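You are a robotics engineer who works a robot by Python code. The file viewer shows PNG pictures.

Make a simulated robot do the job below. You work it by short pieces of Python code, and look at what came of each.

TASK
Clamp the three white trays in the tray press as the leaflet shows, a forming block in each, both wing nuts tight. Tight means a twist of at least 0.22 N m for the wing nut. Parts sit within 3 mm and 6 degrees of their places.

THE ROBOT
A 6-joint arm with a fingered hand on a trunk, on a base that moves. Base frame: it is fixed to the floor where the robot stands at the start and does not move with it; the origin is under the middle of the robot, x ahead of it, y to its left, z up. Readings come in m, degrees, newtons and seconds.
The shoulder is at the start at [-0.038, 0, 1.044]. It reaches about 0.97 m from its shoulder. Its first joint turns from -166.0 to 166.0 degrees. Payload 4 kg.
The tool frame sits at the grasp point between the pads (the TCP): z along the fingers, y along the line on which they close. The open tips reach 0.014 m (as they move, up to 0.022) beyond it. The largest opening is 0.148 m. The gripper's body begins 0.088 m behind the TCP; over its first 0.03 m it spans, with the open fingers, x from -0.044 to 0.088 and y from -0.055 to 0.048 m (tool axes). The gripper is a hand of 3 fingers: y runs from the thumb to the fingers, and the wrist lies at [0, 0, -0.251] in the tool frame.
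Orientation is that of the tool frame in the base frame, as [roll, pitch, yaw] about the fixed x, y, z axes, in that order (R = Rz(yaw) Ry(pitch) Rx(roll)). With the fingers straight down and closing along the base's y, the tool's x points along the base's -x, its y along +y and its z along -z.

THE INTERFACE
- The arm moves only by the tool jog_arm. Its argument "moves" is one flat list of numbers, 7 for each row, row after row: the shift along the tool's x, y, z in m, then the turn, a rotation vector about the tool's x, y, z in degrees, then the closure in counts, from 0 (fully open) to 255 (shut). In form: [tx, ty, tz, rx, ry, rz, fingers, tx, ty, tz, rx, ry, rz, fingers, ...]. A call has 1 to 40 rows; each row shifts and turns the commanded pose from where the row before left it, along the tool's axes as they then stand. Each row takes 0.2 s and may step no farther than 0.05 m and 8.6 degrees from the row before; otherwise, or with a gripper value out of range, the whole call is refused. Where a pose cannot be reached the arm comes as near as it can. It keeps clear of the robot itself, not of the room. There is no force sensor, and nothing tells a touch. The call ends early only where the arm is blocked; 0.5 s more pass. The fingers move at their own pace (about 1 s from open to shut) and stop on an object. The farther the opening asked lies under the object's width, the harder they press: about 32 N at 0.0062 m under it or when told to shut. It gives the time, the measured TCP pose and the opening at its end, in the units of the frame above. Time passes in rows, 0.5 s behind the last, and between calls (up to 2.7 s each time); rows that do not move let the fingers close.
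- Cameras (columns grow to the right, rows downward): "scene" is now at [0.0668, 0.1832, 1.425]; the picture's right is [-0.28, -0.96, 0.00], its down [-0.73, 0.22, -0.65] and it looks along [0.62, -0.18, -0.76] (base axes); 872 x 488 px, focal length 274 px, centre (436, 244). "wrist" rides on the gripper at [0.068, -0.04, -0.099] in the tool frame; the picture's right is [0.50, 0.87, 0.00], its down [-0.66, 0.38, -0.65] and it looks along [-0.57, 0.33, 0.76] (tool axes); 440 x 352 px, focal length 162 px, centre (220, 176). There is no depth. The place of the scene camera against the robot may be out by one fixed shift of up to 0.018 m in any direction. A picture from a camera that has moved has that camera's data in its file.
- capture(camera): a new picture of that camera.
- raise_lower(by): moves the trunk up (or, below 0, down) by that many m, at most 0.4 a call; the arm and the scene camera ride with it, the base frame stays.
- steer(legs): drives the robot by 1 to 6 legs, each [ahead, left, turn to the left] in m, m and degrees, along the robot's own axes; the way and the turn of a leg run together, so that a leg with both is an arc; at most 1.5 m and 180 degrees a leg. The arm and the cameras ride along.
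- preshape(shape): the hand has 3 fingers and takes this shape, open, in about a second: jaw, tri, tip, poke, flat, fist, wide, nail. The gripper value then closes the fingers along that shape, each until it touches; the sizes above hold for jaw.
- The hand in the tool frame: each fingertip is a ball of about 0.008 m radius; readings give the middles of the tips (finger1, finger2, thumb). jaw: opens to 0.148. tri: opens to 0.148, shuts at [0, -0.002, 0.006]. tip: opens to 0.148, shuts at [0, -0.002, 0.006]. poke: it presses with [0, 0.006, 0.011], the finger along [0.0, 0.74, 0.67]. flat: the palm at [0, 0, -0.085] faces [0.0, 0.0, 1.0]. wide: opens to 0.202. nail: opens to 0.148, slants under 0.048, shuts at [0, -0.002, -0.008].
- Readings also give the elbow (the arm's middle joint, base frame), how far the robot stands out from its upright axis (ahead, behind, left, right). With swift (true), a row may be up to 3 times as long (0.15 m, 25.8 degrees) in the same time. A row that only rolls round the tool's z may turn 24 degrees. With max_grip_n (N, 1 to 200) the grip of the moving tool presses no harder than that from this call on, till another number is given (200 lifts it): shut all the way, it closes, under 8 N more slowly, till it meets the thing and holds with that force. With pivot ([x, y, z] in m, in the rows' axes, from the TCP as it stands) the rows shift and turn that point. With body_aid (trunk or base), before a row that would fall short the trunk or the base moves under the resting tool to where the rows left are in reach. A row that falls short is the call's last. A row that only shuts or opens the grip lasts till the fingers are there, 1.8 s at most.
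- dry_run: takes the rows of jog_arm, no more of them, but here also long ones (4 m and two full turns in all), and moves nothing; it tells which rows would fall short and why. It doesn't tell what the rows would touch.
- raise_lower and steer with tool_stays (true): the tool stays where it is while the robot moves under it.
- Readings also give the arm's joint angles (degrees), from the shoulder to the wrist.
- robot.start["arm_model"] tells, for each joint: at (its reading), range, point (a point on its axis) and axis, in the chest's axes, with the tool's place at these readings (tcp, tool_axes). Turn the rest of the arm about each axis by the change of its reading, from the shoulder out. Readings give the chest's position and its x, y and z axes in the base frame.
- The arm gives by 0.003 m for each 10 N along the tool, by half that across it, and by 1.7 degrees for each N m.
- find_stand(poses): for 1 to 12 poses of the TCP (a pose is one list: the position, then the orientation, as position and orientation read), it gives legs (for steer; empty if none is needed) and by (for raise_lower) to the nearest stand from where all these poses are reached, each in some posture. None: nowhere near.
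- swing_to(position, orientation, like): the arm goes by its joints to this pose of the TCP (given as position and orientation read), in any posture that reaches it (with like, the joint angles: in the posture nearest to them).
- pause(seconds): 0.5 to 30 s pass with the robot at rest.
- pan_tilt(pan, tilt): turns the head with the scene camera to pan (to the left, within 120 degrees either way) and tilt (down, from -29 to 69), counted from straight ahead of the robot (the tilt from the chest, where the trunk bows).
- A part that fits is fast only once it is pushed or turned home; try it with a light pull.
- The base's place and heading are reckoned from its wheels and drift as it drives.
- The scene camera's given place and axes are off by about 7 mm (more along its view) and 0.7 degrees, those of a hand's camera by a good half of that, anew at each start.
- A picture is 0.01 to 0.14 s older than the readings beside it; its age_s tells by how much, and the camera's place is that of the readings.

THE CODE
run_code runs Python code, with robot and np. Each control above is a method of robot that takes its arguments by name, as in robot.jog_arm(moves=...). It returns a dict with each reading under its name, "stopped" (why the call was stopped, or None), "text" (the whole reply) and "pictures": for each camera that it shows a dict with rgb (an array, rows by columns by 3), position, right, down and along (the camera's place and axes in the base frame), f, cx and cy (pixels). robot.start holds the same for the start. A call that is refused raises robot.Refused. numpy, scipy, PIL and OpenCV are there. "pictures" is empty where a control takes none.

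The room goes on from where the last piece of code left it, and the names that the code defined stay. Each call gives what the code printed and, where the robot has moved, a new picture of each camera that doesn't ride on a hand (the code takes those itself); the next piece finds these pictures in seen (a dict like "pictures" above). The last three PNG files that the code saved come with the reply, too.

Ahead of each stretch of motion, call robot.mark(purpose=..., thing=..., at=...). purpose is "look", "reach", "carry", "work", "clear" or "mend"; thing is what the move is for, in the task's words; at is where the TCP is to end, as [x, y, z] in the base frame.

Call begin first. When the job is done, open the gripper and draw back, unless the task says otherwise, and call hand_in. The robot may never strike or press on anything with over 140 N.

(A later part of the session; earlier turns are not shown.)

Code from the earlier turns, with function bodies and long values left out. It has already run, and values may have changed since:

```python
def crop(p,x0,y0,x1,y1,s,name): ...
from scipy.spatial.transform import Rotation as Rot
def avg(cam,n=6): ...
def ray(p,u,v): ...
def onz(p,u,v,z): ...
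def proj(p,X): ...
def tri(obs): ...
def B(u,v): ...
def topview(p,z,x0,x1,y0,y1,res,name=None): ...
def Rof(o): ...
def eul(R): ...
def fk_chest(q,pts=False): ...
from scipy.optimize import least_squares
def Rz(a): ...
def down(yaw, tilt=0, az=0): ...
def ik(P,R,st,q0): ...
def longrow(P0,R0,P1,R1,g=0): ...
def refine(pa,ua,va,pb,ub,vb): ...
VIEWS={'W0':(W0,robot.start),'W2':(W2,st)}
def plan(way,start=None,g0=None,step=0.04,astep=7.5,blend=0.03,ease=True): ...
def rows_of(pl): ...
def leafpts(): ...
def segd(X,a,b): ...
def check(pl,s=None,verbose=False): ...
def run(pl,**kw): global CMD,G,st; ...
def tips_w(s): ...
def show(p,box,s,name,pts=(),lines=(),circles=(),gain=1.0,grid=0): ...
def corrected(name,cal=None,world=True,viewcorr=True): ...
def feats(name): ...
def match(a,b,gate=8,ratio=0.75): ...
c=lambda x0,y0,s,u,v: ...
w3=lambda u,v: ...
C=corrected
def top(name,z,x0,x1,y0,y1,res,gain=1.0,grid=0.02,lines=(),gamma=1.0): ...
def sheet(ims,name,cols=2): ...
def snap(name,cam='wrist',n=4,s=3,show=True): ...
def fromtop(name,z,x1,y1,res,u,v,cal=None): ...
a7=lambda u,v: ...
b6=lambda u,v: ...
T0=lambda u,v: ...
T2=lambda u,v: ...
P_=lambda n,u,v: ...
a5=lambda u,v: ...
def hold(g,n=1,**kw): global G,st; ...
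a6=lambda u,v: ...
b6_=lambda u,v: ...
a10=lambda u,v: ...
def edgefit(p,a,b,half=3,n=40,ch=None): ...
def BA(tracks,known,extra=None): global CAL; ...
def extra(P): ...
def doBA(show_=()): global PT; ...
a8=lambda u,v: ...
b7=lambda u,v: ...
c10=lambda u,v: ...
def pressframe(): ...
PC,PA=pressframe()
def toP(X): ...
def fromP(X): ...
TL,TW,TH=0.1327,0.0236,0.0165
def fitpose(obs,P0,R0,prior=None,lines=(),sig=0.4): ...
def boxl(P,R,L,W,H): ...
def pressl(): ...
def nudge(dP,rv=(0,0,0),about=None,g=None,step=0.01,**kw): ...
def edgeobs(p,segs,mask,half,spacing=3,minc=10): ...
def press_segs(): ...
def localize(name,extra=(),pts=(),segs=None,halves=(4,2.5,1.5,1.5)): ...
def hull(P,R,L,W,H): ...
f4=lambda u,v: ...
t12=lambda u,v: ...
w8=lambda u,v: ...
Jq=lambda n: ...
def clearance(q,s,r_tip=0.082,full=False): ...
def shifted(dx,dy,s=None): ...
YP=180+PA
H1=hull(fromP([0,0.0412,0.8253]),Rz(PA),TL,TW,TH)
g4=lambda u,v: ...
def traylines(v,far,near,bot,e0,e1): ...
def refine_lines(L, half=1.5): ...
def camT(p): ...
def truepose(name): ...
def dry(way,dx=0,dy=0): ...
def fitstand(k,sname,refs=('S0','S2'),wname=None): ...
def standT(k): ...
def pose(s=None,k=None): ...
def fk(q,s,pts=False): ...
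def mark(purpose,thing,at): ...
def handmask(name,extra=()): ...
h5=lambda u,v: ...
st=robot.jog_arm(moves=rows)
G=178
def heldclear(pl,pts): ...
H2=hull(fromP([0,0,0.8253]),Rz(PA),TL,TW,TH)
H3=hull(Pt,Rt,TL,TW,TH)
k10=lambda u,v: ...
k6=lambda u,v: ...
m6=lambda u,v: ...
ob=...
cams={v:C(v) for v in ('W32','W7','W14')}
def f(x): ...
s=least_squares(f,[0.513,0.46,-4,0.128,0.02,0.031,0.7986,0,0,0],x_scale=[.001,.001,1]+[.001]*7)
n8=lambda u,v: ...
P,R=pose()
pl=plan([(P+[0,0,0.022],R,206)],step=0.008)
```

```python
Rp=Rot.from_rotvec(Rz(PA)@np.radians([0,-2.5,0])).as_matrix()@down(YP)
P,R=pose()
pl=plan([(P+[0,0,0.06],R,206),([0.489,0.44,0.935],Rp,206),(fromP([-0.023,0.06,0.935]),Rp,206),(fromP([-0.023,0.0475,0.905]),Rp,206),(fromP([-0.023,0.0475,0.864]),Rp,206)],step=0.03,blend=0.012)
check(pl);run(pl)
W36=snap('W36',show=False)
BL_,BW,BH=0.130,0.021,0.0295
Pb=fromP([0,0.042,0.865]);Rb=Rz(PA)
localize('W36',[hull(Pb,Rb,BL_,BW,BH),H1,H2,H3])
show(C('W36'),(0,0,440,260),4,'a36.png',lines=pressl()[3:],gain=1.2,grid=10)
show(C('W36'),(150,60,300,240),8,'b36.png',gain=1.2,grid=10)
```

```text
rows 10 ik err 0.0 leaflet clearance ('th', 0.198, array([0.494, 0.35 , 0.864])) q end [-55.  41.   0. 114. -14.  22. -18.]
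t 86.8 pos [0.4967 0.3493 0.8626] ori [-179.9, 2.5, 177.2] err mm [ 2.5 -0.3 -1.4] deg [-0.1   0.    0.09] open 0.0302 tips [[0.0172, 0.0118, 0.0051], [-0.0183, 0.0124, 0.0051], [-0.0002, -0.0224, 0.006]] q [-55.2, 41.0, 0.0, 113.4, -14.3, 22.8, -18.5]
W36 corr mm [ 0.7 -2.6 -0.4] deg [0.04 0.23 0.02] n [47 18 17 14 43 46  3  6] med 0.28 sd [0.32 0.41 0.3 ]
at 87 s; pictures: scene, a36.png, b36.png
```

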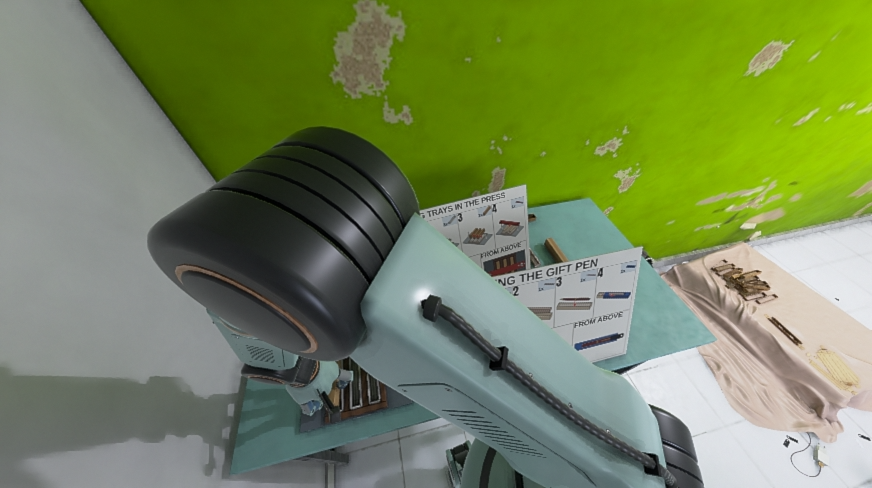

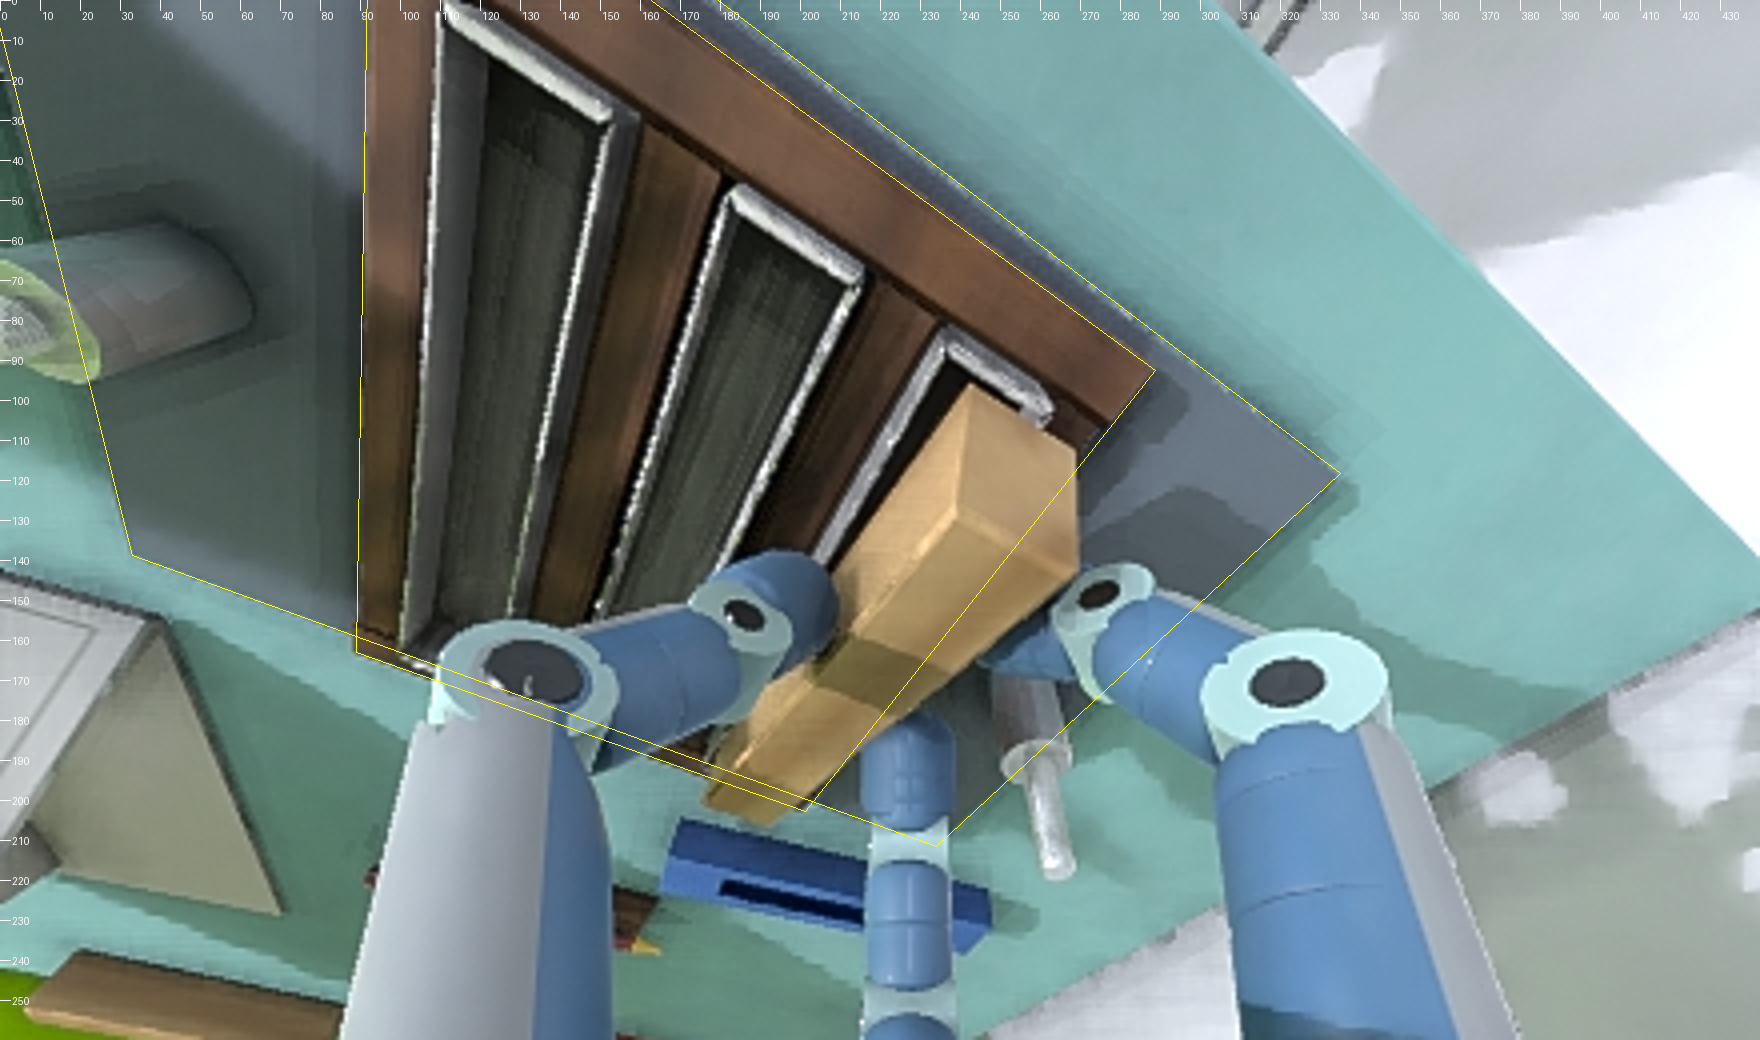

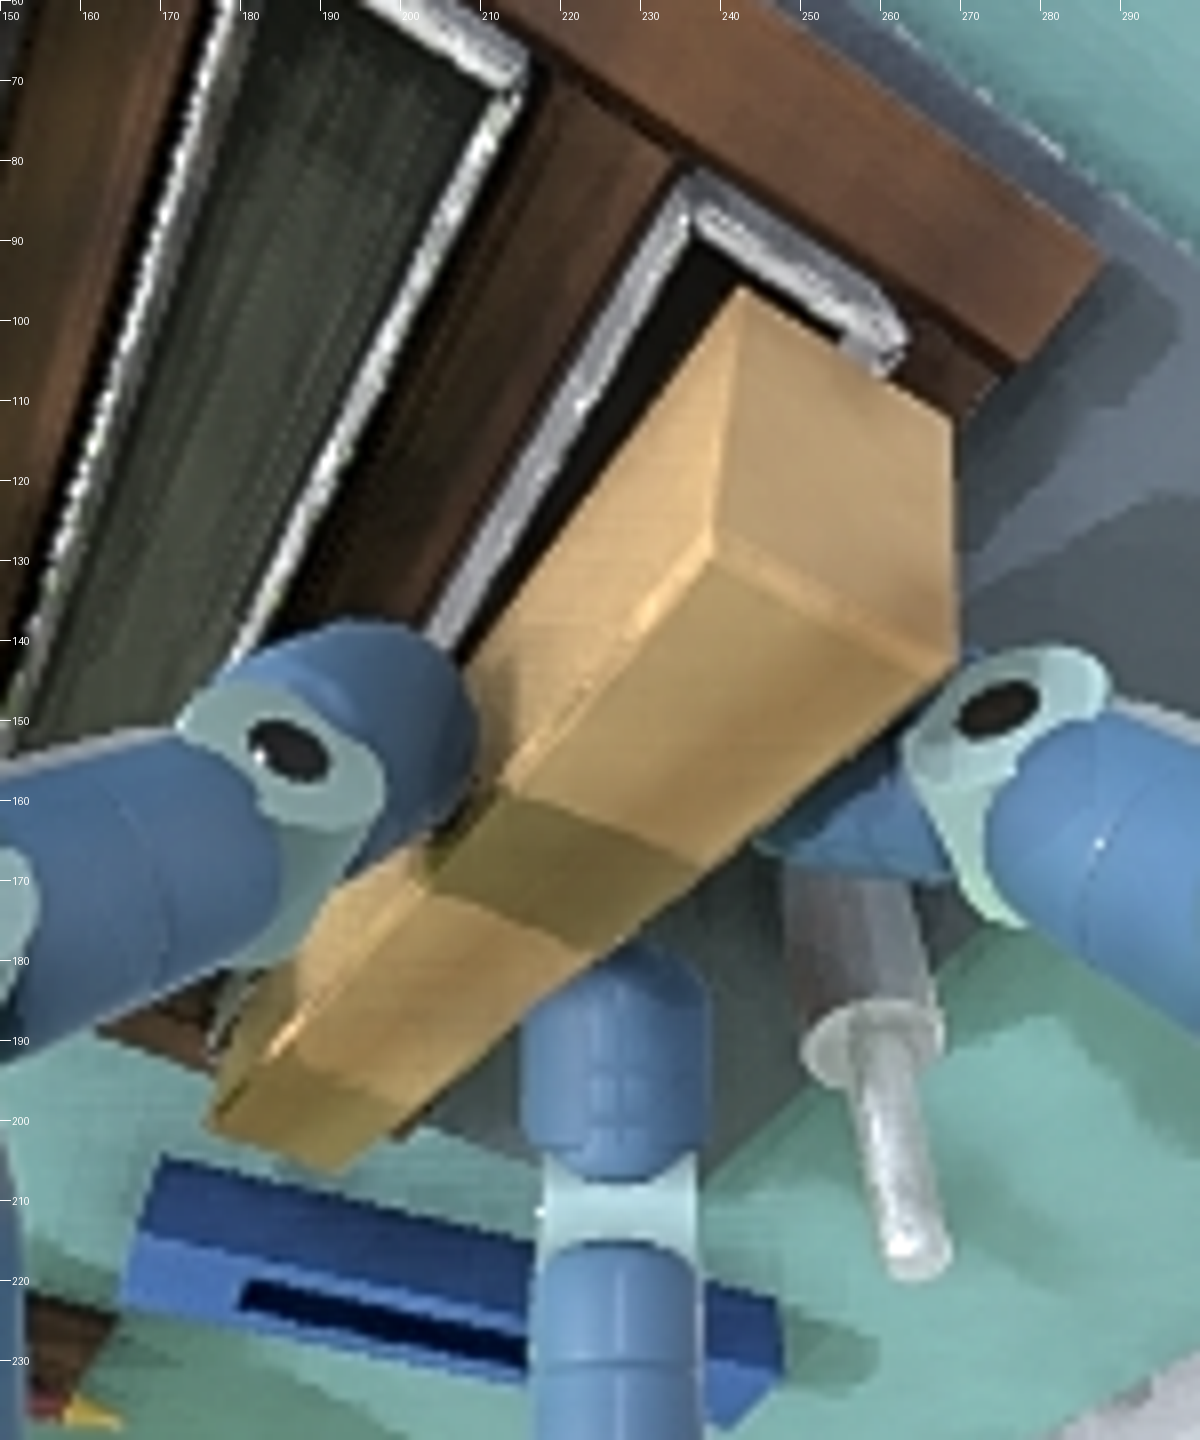

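```python
q8=lambda u,v:c(150,60,8,u,v)
def blockobs(v,f,d):
    return [(v,(a*BL_/2,b*BW/2,(t-1)*BH),f(*uv)) for (a,b,t),uv in d.items()]
ob=blockobs('W36',q8,{(-1,-1,0):(743,286),(-1,1,0):(951,418),(-1,-1,1):(709,548),(-1,1,1):(962,664),(1,-1,1):(200,1130),(1,1,1):(333,1176)})
P,R=truepose('W36')
Pb,Rb=fitpose(ob,fromP([0,0.042,0.858]),Rz(PA)@Rot.from_euler('y',15,degrees=True).as_matrix())
print(toP(Pb),eul(Rz(-PA)@Rb),R.T@(Pb-P))
print(np.array([toP(x) for x in hull(Pb,Rb,BL_,BW,BH)]))
print('tips in block',[(Rb.T@(P+R@np.array(t)-Pb)).round(4) for t in st['fingertips']])
show(C('W36'),(150,60,300,240),8,'b36.png',gain=1.2,grid=10,lines=boxl(Pb,Rb,BL_,BW,BH)+boxl(fromP([0,0.042,0.8253]),Rz(PA),TL,TW,TH)[:1])
S36=snap('S36','scene',show=False)
show(C('S36'),(280,330,410,440),9,'c36.png',gain=1.5,lines=boxl(Pb,Rb,BL_,BW,BH)[:1])
```

```text
fit rms 1.3 sd mm [0.23 0.23 0.47] deg [0.44 0.22 0.18]
[0.0046 0.0419 0.8568] [-1.4797 15.9085 -0.4278] [-0.0247 -0.0046  0.0062]
[[-0.058   0.0319  0.8749]
 [-0.0661  0.0312  0.8465]
 [-0.058   0.0529  0.8743]
 [-0.066   0.0522  0.846 ]
 [ 0.0671  0.031   0.8392]
 [ 0.059   0.0303  0.8109]
 [ 0.0671  0.052   0.8387]
 [ 0.059   0.0513  0.8103]]
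tips in block [array([-0.0402,  0.0164, -0.0117]), array([-0.0065,  0.017 , -0.0006]), array([-0.0232, -0.0178, -0.0078])]
at 87 s; pictures: b36.png, c36.png
```

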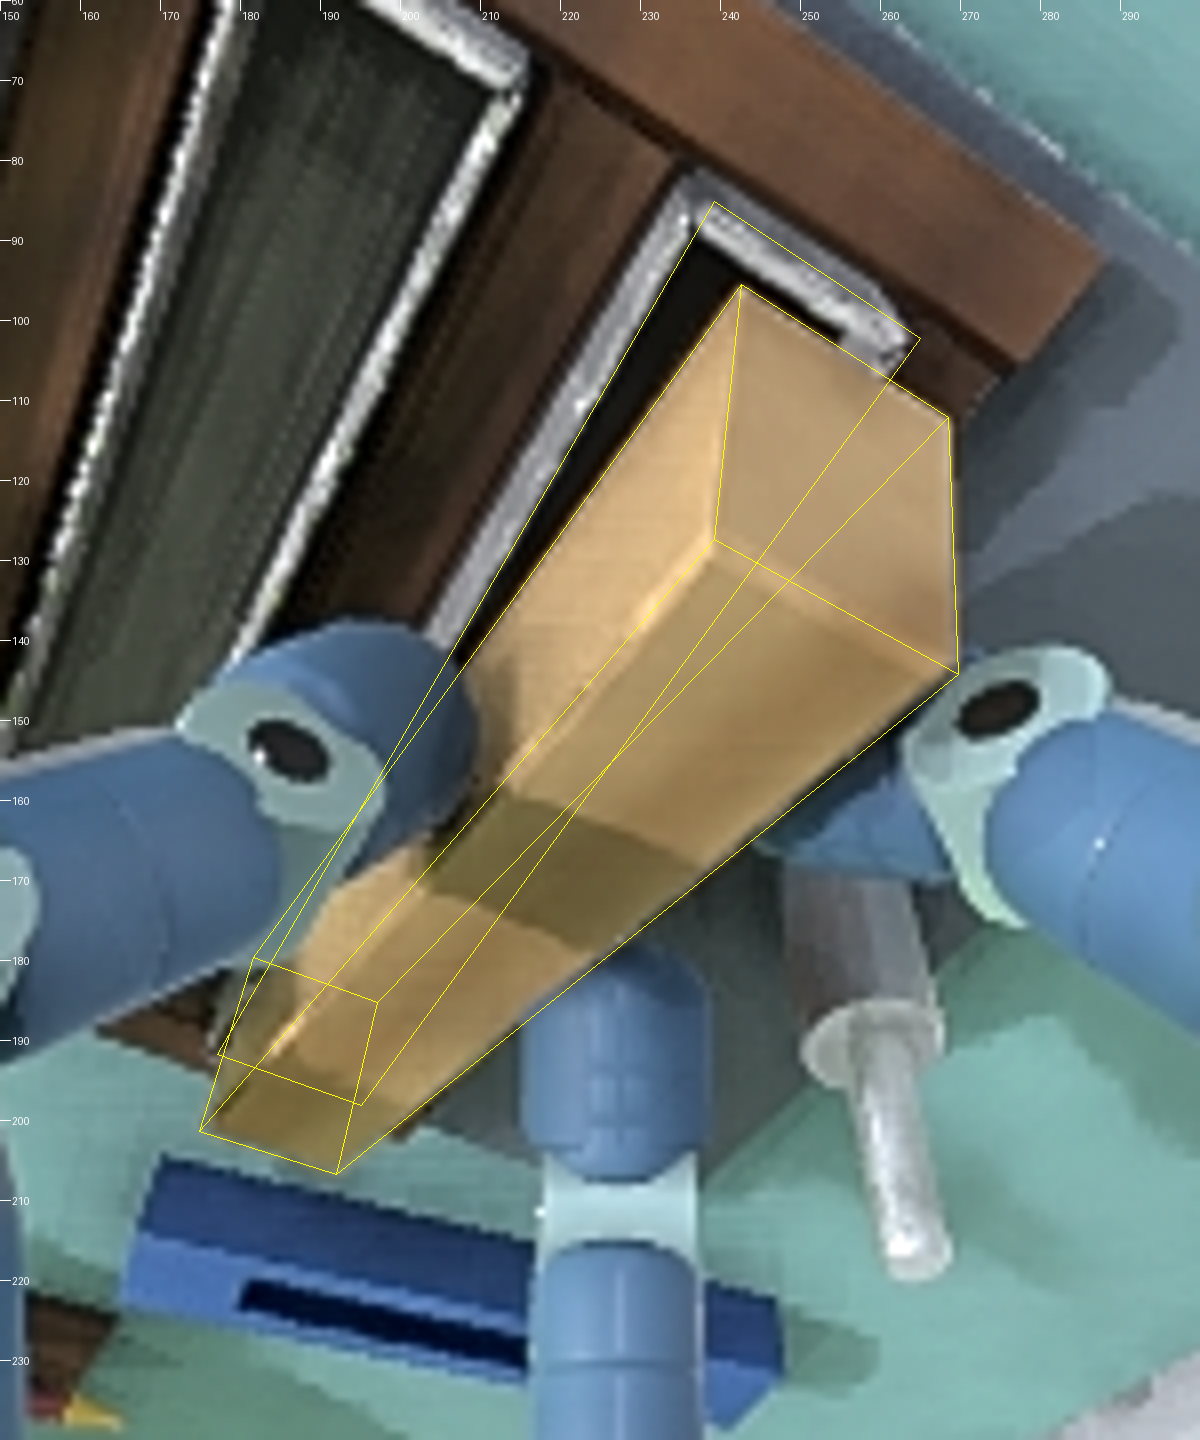

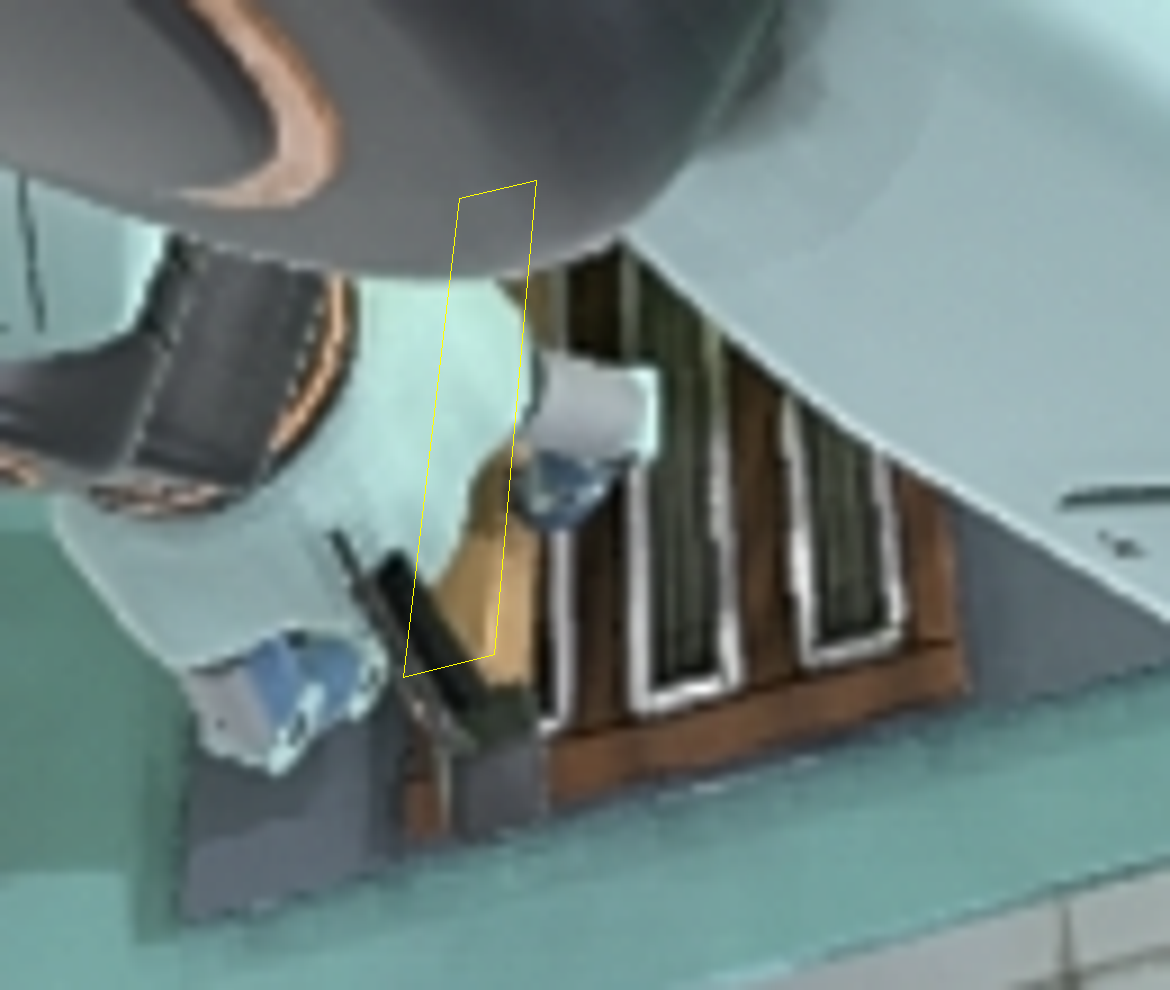

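```python
nudge(Rz(PA)@[-0.0013,-0.0003,-0.0098],step=0.004)
W37=snap('W37',show=False)
localize('W37',[hull(Pb-[0,0,.007],Rb,BL_,BW,BH),H1,H2,H3])
show(C('W37'),(150,60,300,240),8,'b37.png',gain=1.2,grid=10)
```

```text
t 88.1 pos [0.4938 0.3499 0.8521] ori [-180.0, 2.6, 177.1] err mm [-1.6  0.8 -0.7] deg [ 0.09 -0.1  -0.1 ] open 0.028 tips [[0.0149, 0.011, 0.0044], [-0.0164, 0.0123, 0.0054], [-0.0002, -0.0224, 0.006]] q [-55.4, 42.2, 0.0, 113.4, -15.1, 21.7, -17.4]
W37 corr mm [ 0.3 -2.1 -0.9] deg [ 0.09  0.3  -0.04] n [51 18 22 14 48 45  2  7] med 0.21 sd [0.28 0.38 0.27]
at 88 s; pictures: scene, b37.png
```

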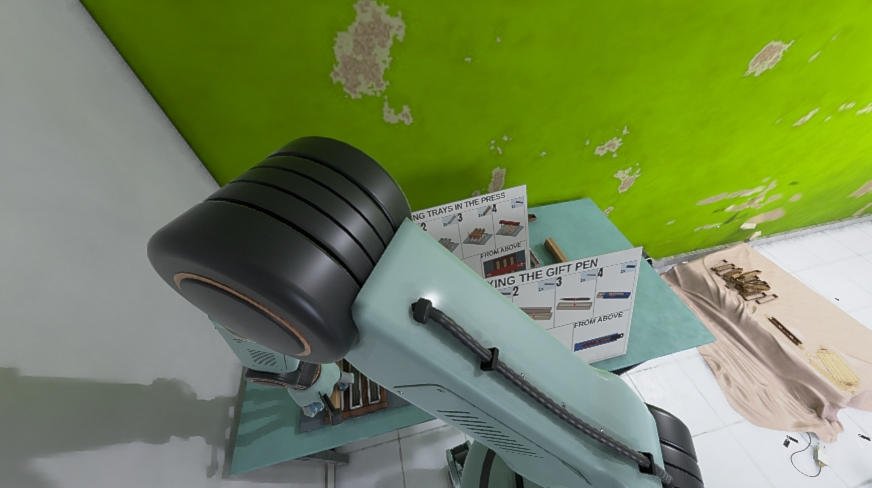

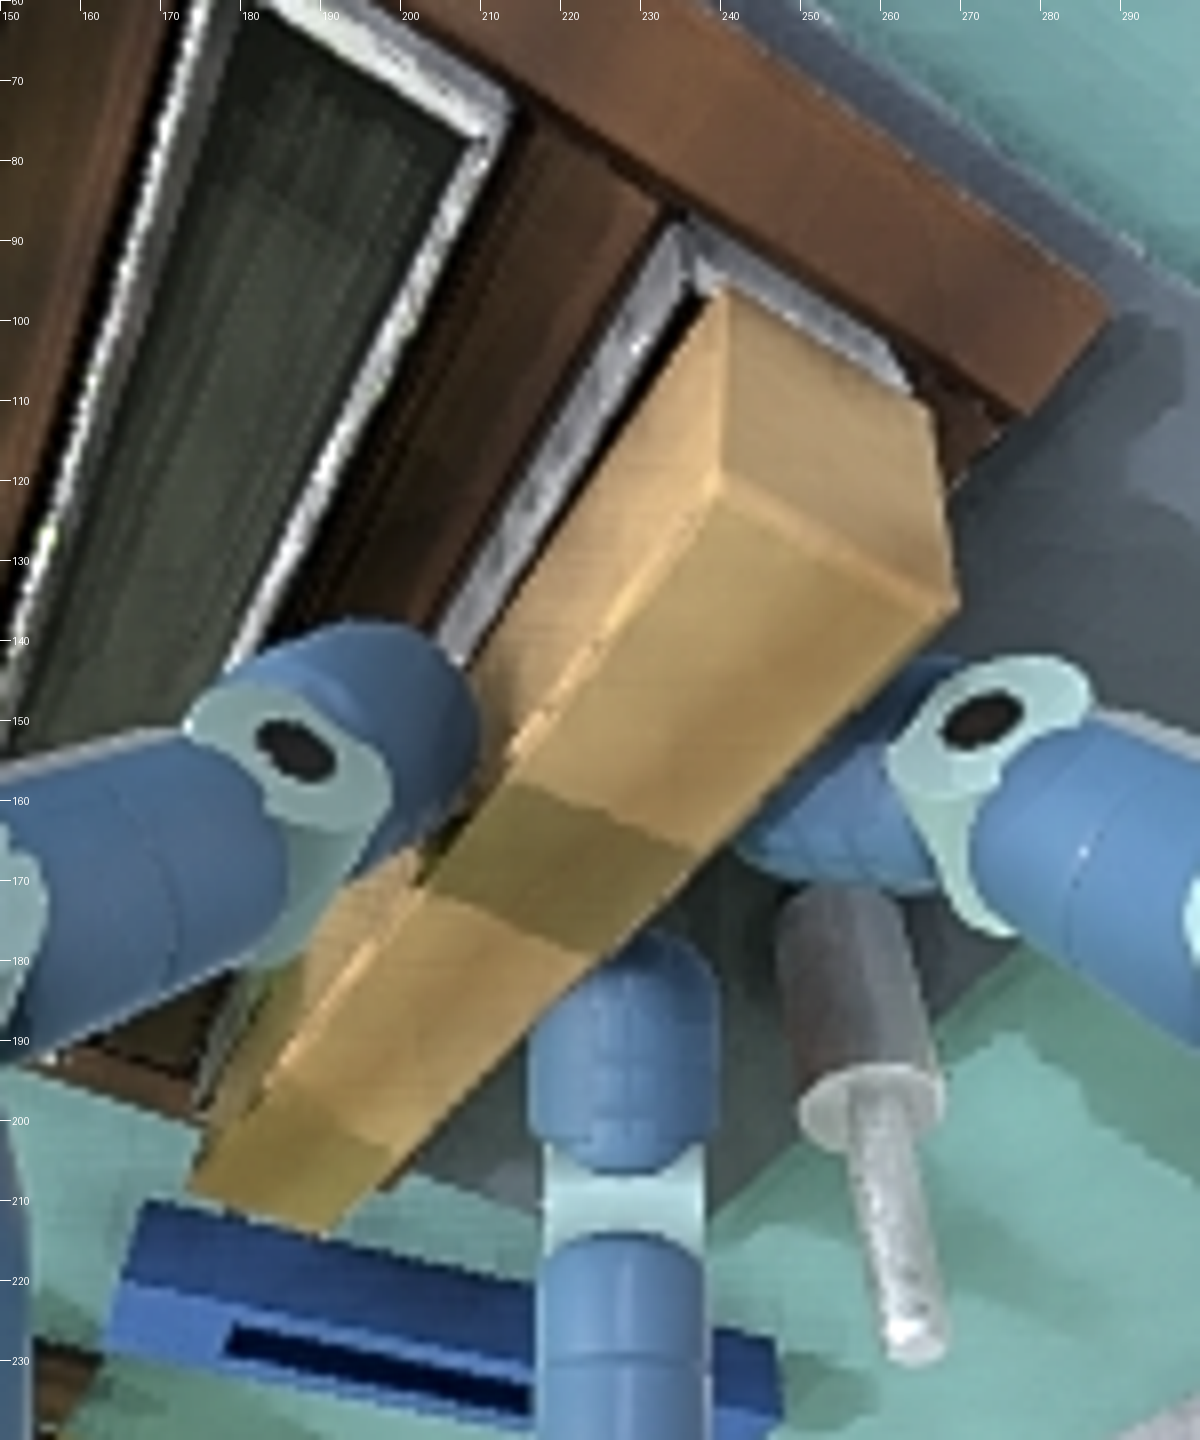

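```python
ob=blockobs('W37',q8,{(-1,-1,0):(724,289),(-1,1,0):(930,411),(-1,-1,1):(718,480),(-1,1,1):(962,603),(1,-1,1):(184,1190),(1,1,1):(322,1238)})
P,R=truepose('W37')
Pb,Rb=fitpose(ob,Pb,Rb)
print(toP(Pb),eul(Rz(-PA)@Rb),R.T@(Pb-P))
print(np.array([toP(x) for x in hull(Pb,Rb,BL_,BW,BH)]))
print('tips in block',[(Rb.T@(P+R@np.array(t)-Pb)).round(4) for t in st['fingertips']])
print('W36 tray inner',[toP(onz(C('W36'),*q8(*uv),0.8253))[:2] for uv in [(697,232),(838,326),(590,413),(455,633),(222,1035)]])
print('W37 tray inner',[toP(onz(C('W37'),*q8(*uv),0.8253))[:2] for uv in [(690,290),(560,487),(465,645),(207,1095)]],'outer end',[toP(onz(C('W37'),*q8(*uv),0.8253))[:2] for uv in [(700,258),(800,318)]])
show(C('W37'),(220,75,280,125),20,'b37.png',gain=1.2,grid=10)
```

```text
fit rms 1.47 sd mm [0.22 0.24 0.49] deg [0.47 0.25 0.19]
[0.0025 0.0426 0.8491] [ 0.1939  8.5541 -0.2249] [-0.0249 -0.0042  0.0049]
[[-0.0618  0.0323  0.8588]
 [-0.0662  0.0325  0.8296]
 [-0.0617  0.0533  0.8588]
 [-0.0661  0.0535  0.8296]
 [ 0.0667  0.0318  0.8394]
 [ 0.0623  0.032   0.8102]
 [ 0.0668  0.0528  0.8395]
 [ 0.0624  0.053   0.8103]]
tips in block [array([-0.0392,  0.0151, -0.0071]), array([-0.0083,  0.0165, -0.0022]), array([-0.024 , -0.0183, -0.0056])]
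W36 tray inner [array([-0.0635,  0.0302]), array([-0.0634,  0.0463]), array([-0.0445,  0.0301]), array([-0.0156,  0.0294]), array([0.0619, 0.0294])]
W37 tray inner [array([-0.0632,  0.0309]), array([-0.0421,  0.0298]), array([-0.0221,  0.0296]), array([0.0629, 0.0305])] outer end [array([-0.0658,  0.0302]), array([-0.0661,  0.0405])]
at 88 s; pictures: b37.png
```

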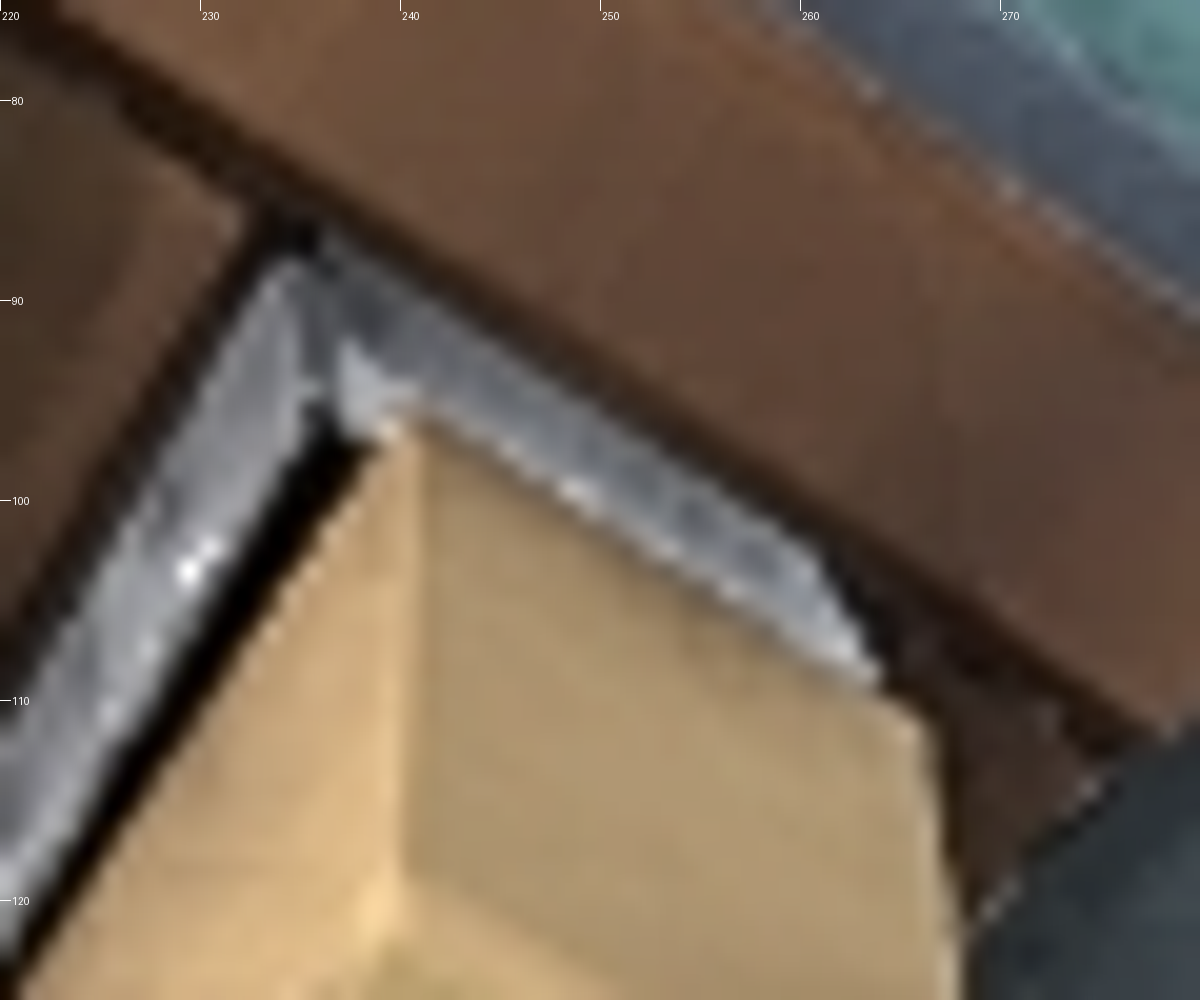

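```python
nudge(Rz(PA)@[0.003,-0.0007,-0.0015],step=0.002)
W38=snap('W38',show=False)
localize('W38',[hull(Pb,Rb,BL_,BW,BH),H1,H2,H3]);print(truepose('W37')[0],truepose('W38')[0])
show(C('W38'),(150,60,300,240),8,'a38.png',gain=1.2,grid=10)
show(C('W38'),(220,75,280,125),20,'b38.png',gain=1.2,grid=10)
```

```text
t 89.2 pos [0.4963 0.3486 0.8509] ori [-179.8, 2.6, 177.2] err mm [-0.5 -0.4  0.3] deg [-0.2   0.01  0.09] open 0.0275 tips [[0.0137, 0.0115, 0.0043], [-0.0139, 0.0119, 0.0039], [0.0007, -0.0217, 0.0058]] q [-55.0, 42.4, 0.0, 113.1, -15.0, 21.7, -17.9]
W38 corr mm [ 1.3 -1.  -0.1] deg [0.15 0.18 0.06] n [49 19 21 14 46 45  3  6] med 0.2 sd [0.29 0.37 0.27]
[0.4946 0.3489 0.853 ] [0.4973 0.3476 0.8517]
at 89 s; pictures: scene, a38.png, b38.png
```

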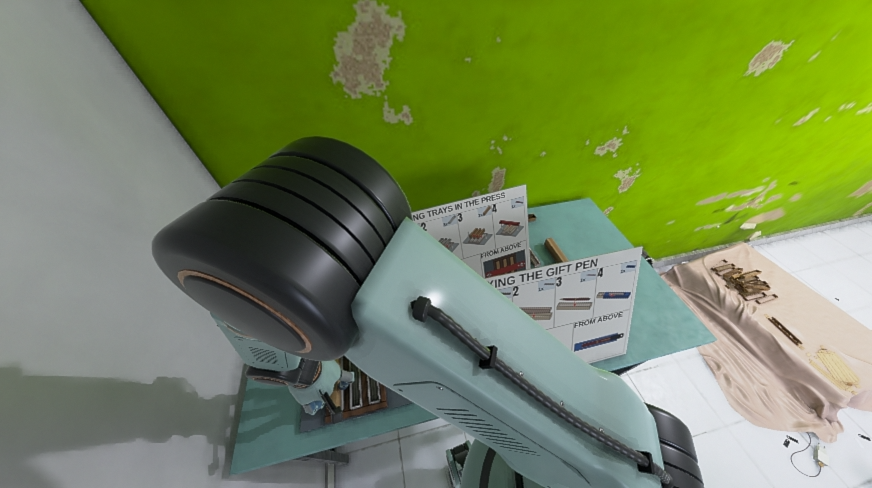

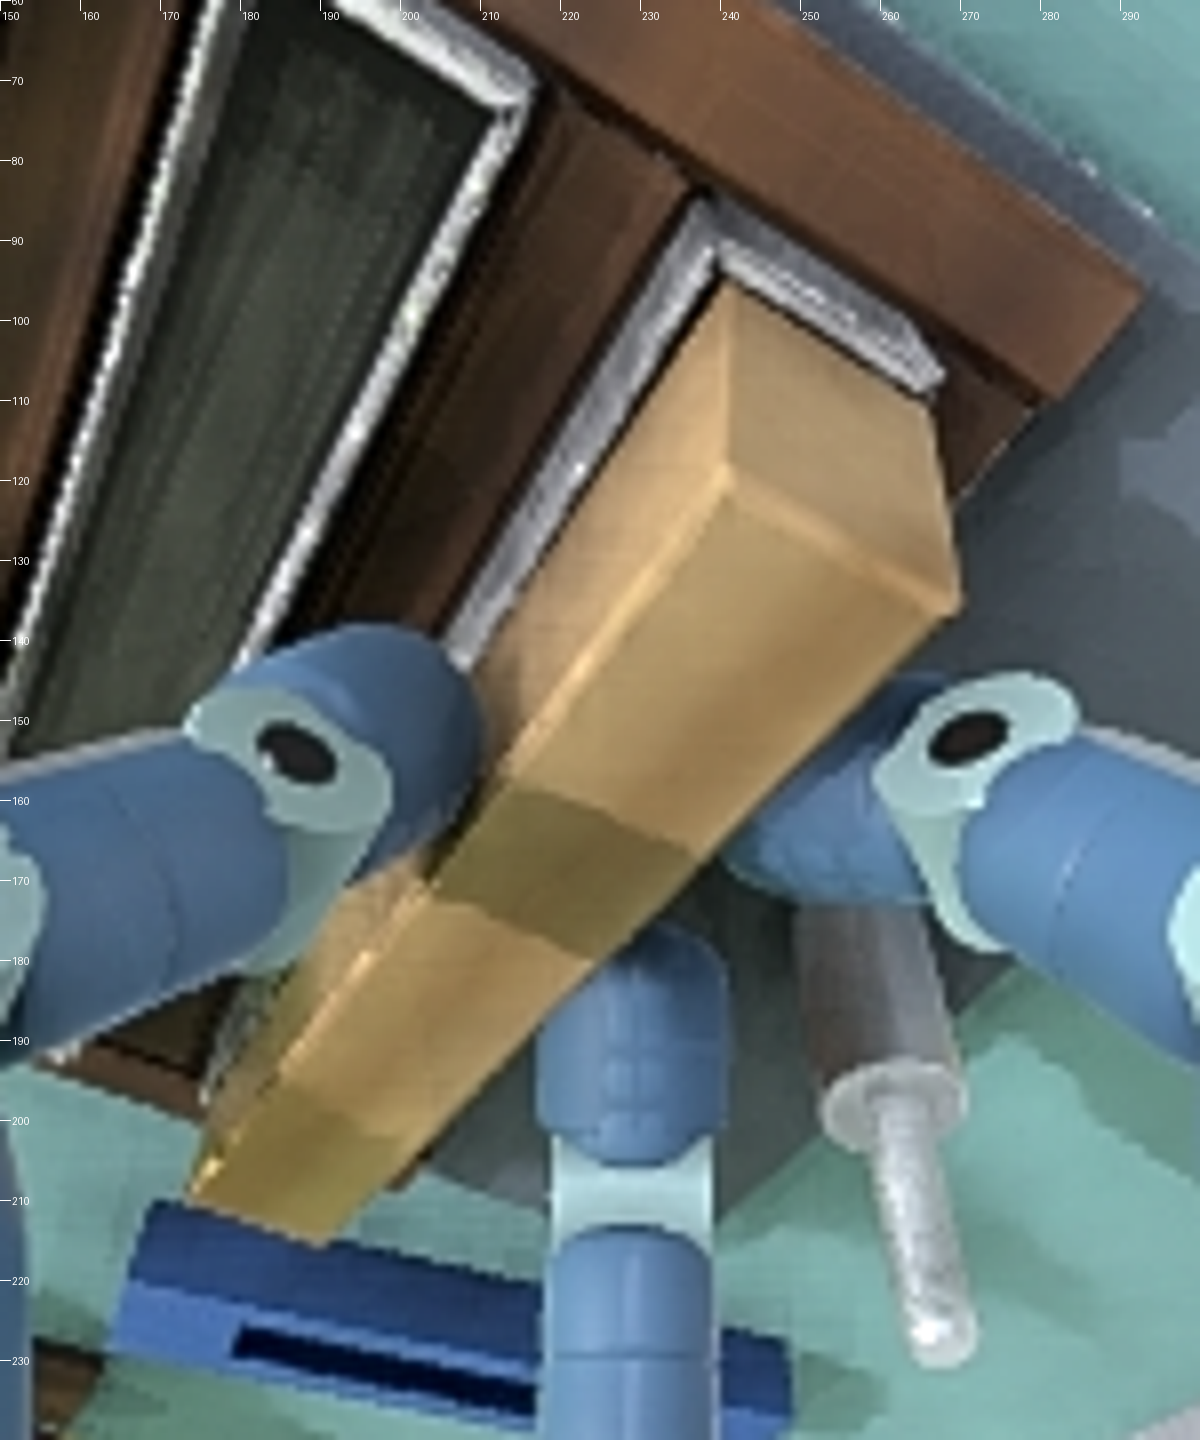

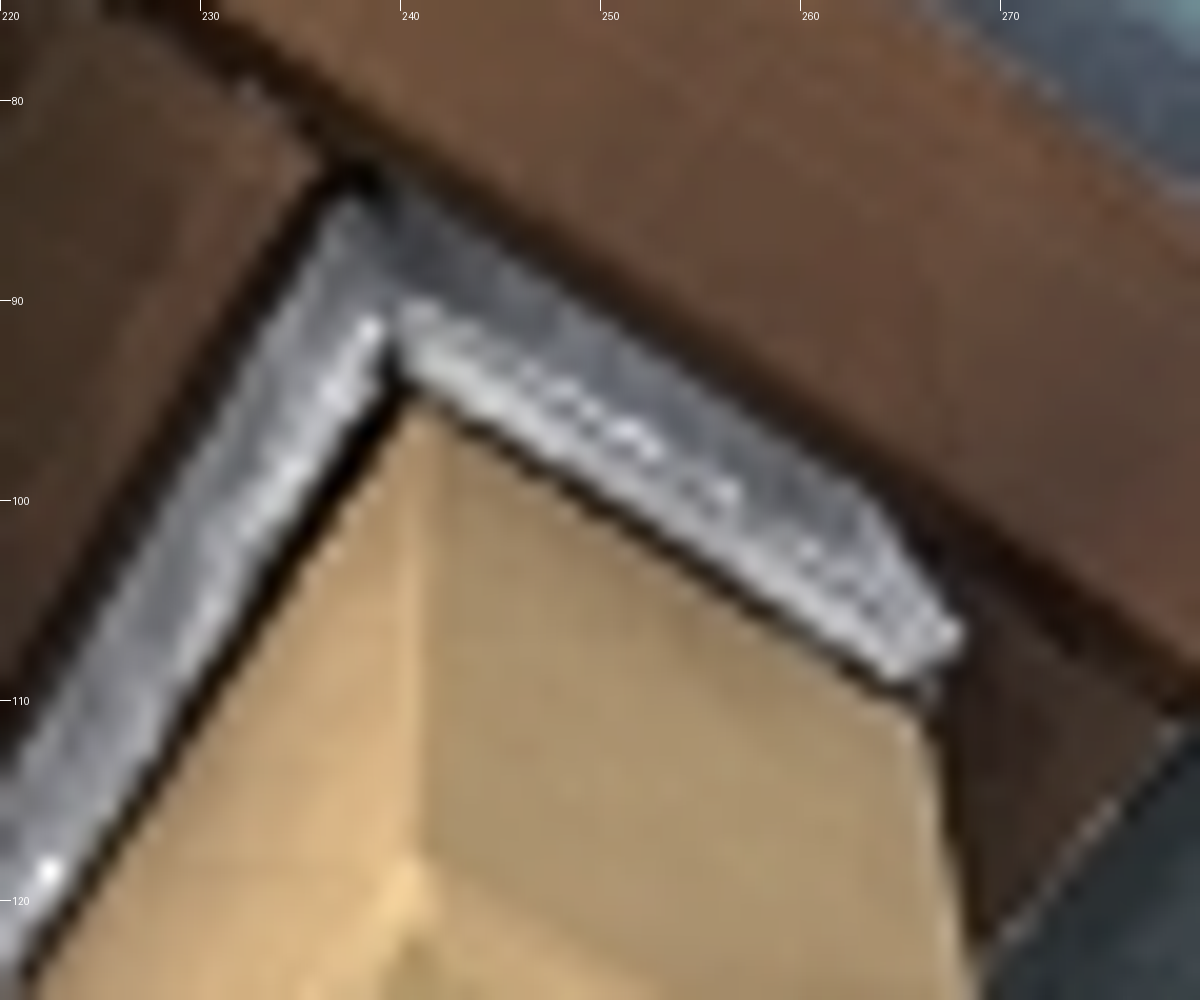

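```python
P,R=pose()
pl=plan([(P+Rz(PA)@[0.0003,0,-0.004],R,G),(P+Rz(PA)@[-0.0008,0,-0.0115],R,G)],step=0.003,blend=0.001);run(pl)
W39=snap('W39',show=False)
localize('W39',[hull(fromP([0,0.042,0.84]),Rz(PA),BL_,BW,BH),H1,H2,H3]);print(truepose('W39')[0])
show(C('W39'),(150,60,300,240),8,'a39.png',gain=1.2,grid=10,lines=boxl(fromP([0,0.0412,0.8391]),Rz(PA),BL_,BW,BH)[:1])
```

```text
t 90.6 pos [0.4963 0.3478 0.8403] ori [-179.7, 2.6, 177.2] err mm [ 0.8 -0.8  0.9] deg [-0.1  0.  -0. ] open 0.0285 tips [[0.0181, 0.0122, 0.006], [-0.0181, 0.011, 0.0056], [0.0005, -0.0222, 0.0058]] q [-55.0, 43.9, 0.0, 112.9, -15.9, 20.5, -17.0]
W39 corr mm [ 0.2 -2.  -0.1] deg [-0.19  0.05 -0.08] n [57  8 23 13 49  7  2 13] med 0.25 sd [0.27 0.48 0.35]
[0.4968 0.3487 0.8401]
at 91 s; pictures: scene, a39.png
```

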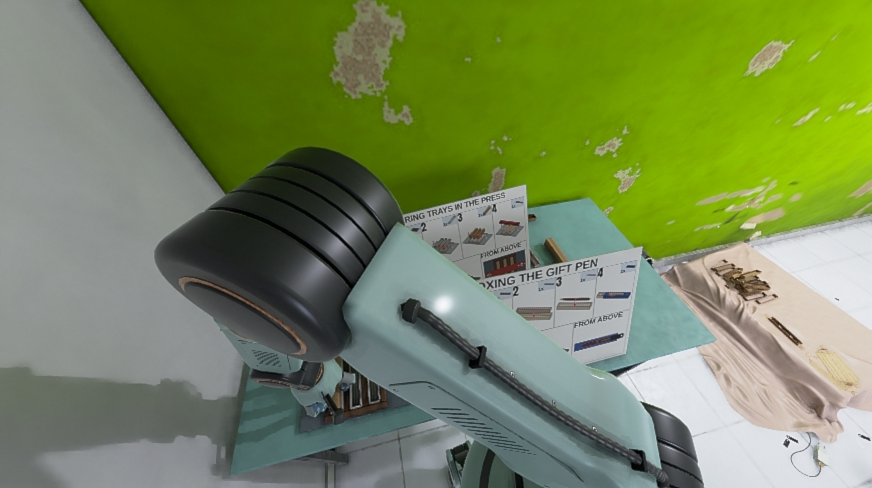

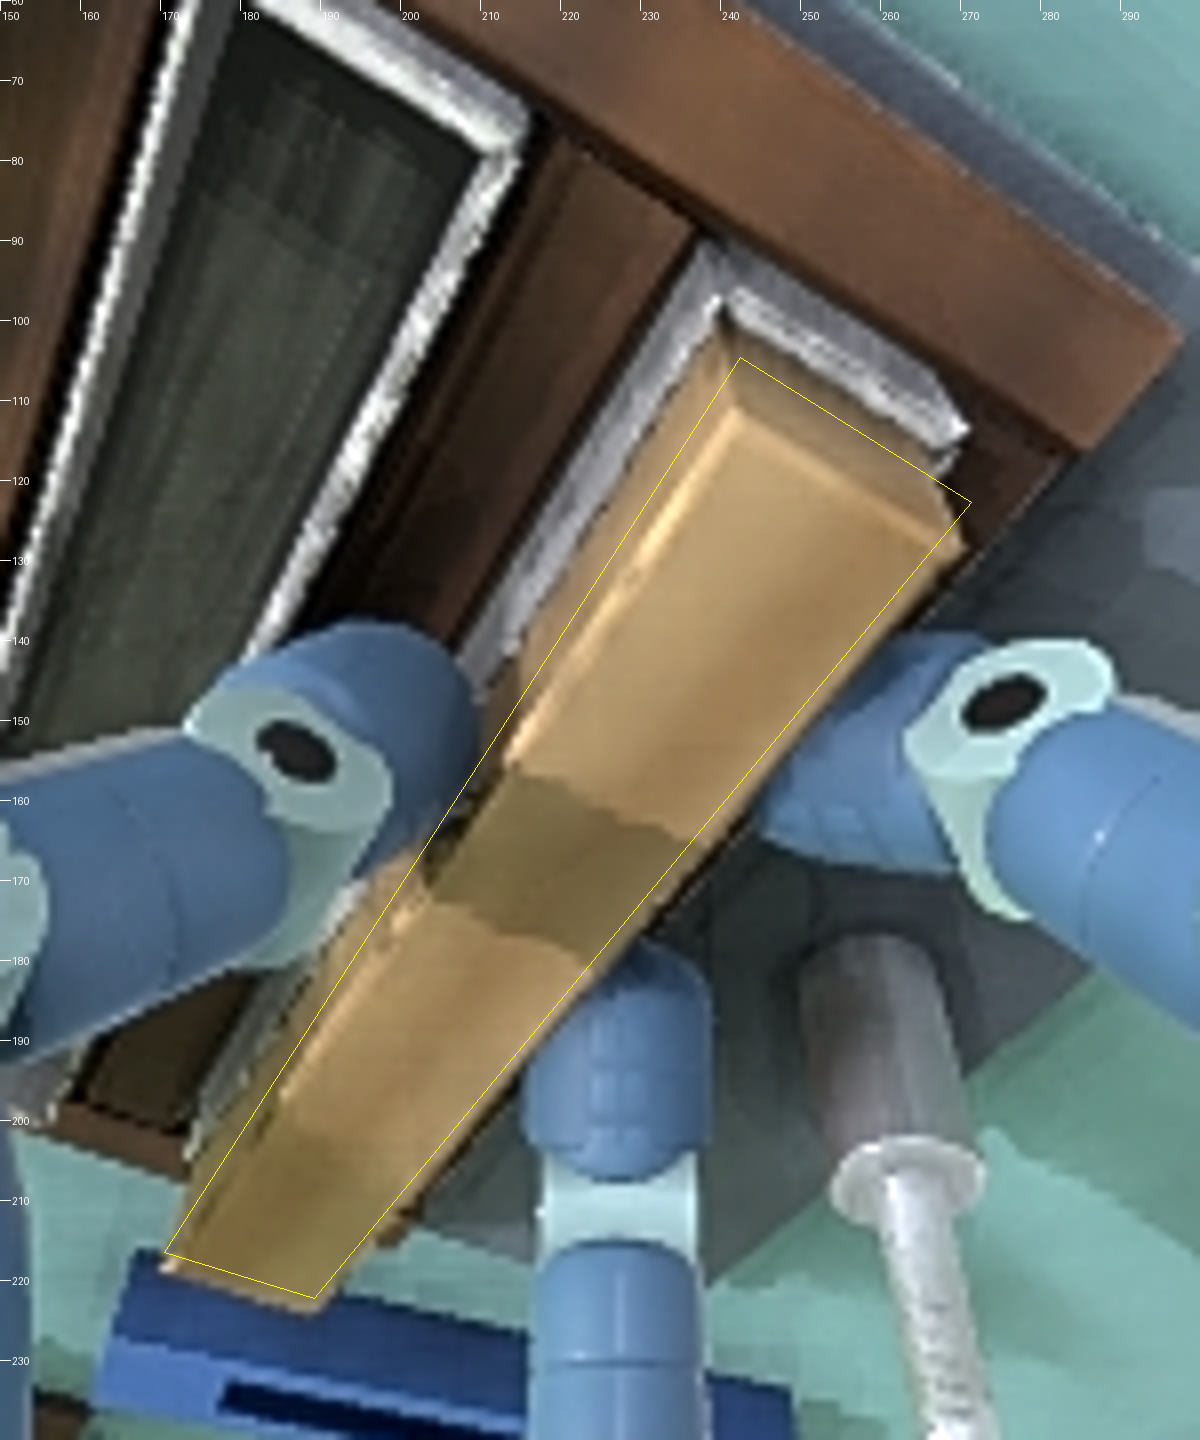

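```python
mark('clear','first forming block',[0.496,0.348,0.89])
hold(178,2)
snap('W40',n=2,show=False);W40=snap('W40',show=False)
localize('W40',[hull(fromP([0,0.042,0.84]),Rz(PA),BL_,BW,BH),H1,H2,H3]);print(truepose('W40')[0])
show(C('W40'),(150,60,300,240),8,'a40.png',gain=1.2,grid=10,lines=boxl(fromP([0,0.0412,0.8391]),Rz(PA),BL_,BW,BH)[:1])
```

```text
t 91.7 stopped None pos [0.4976, 0.3414, 0.84] [-179.7, 2.6, 177.2] open 0.0467 tips [[0.0267, 0.015, 0.006], [-0.0248, 0.0159, 0.005], [-0.0006, -0.0308, 0.0059]]
W40 corr mm [ 0.4 -3.   0.5] deg [-0.06  0.2  -0.06] n [58  9 22 15 49 22  2  9] med 0.19 sd [0.25 0.39 0.29]
[0.4966 0.348  0.8402]
at 92 s; pictures: scene, a40.png
```

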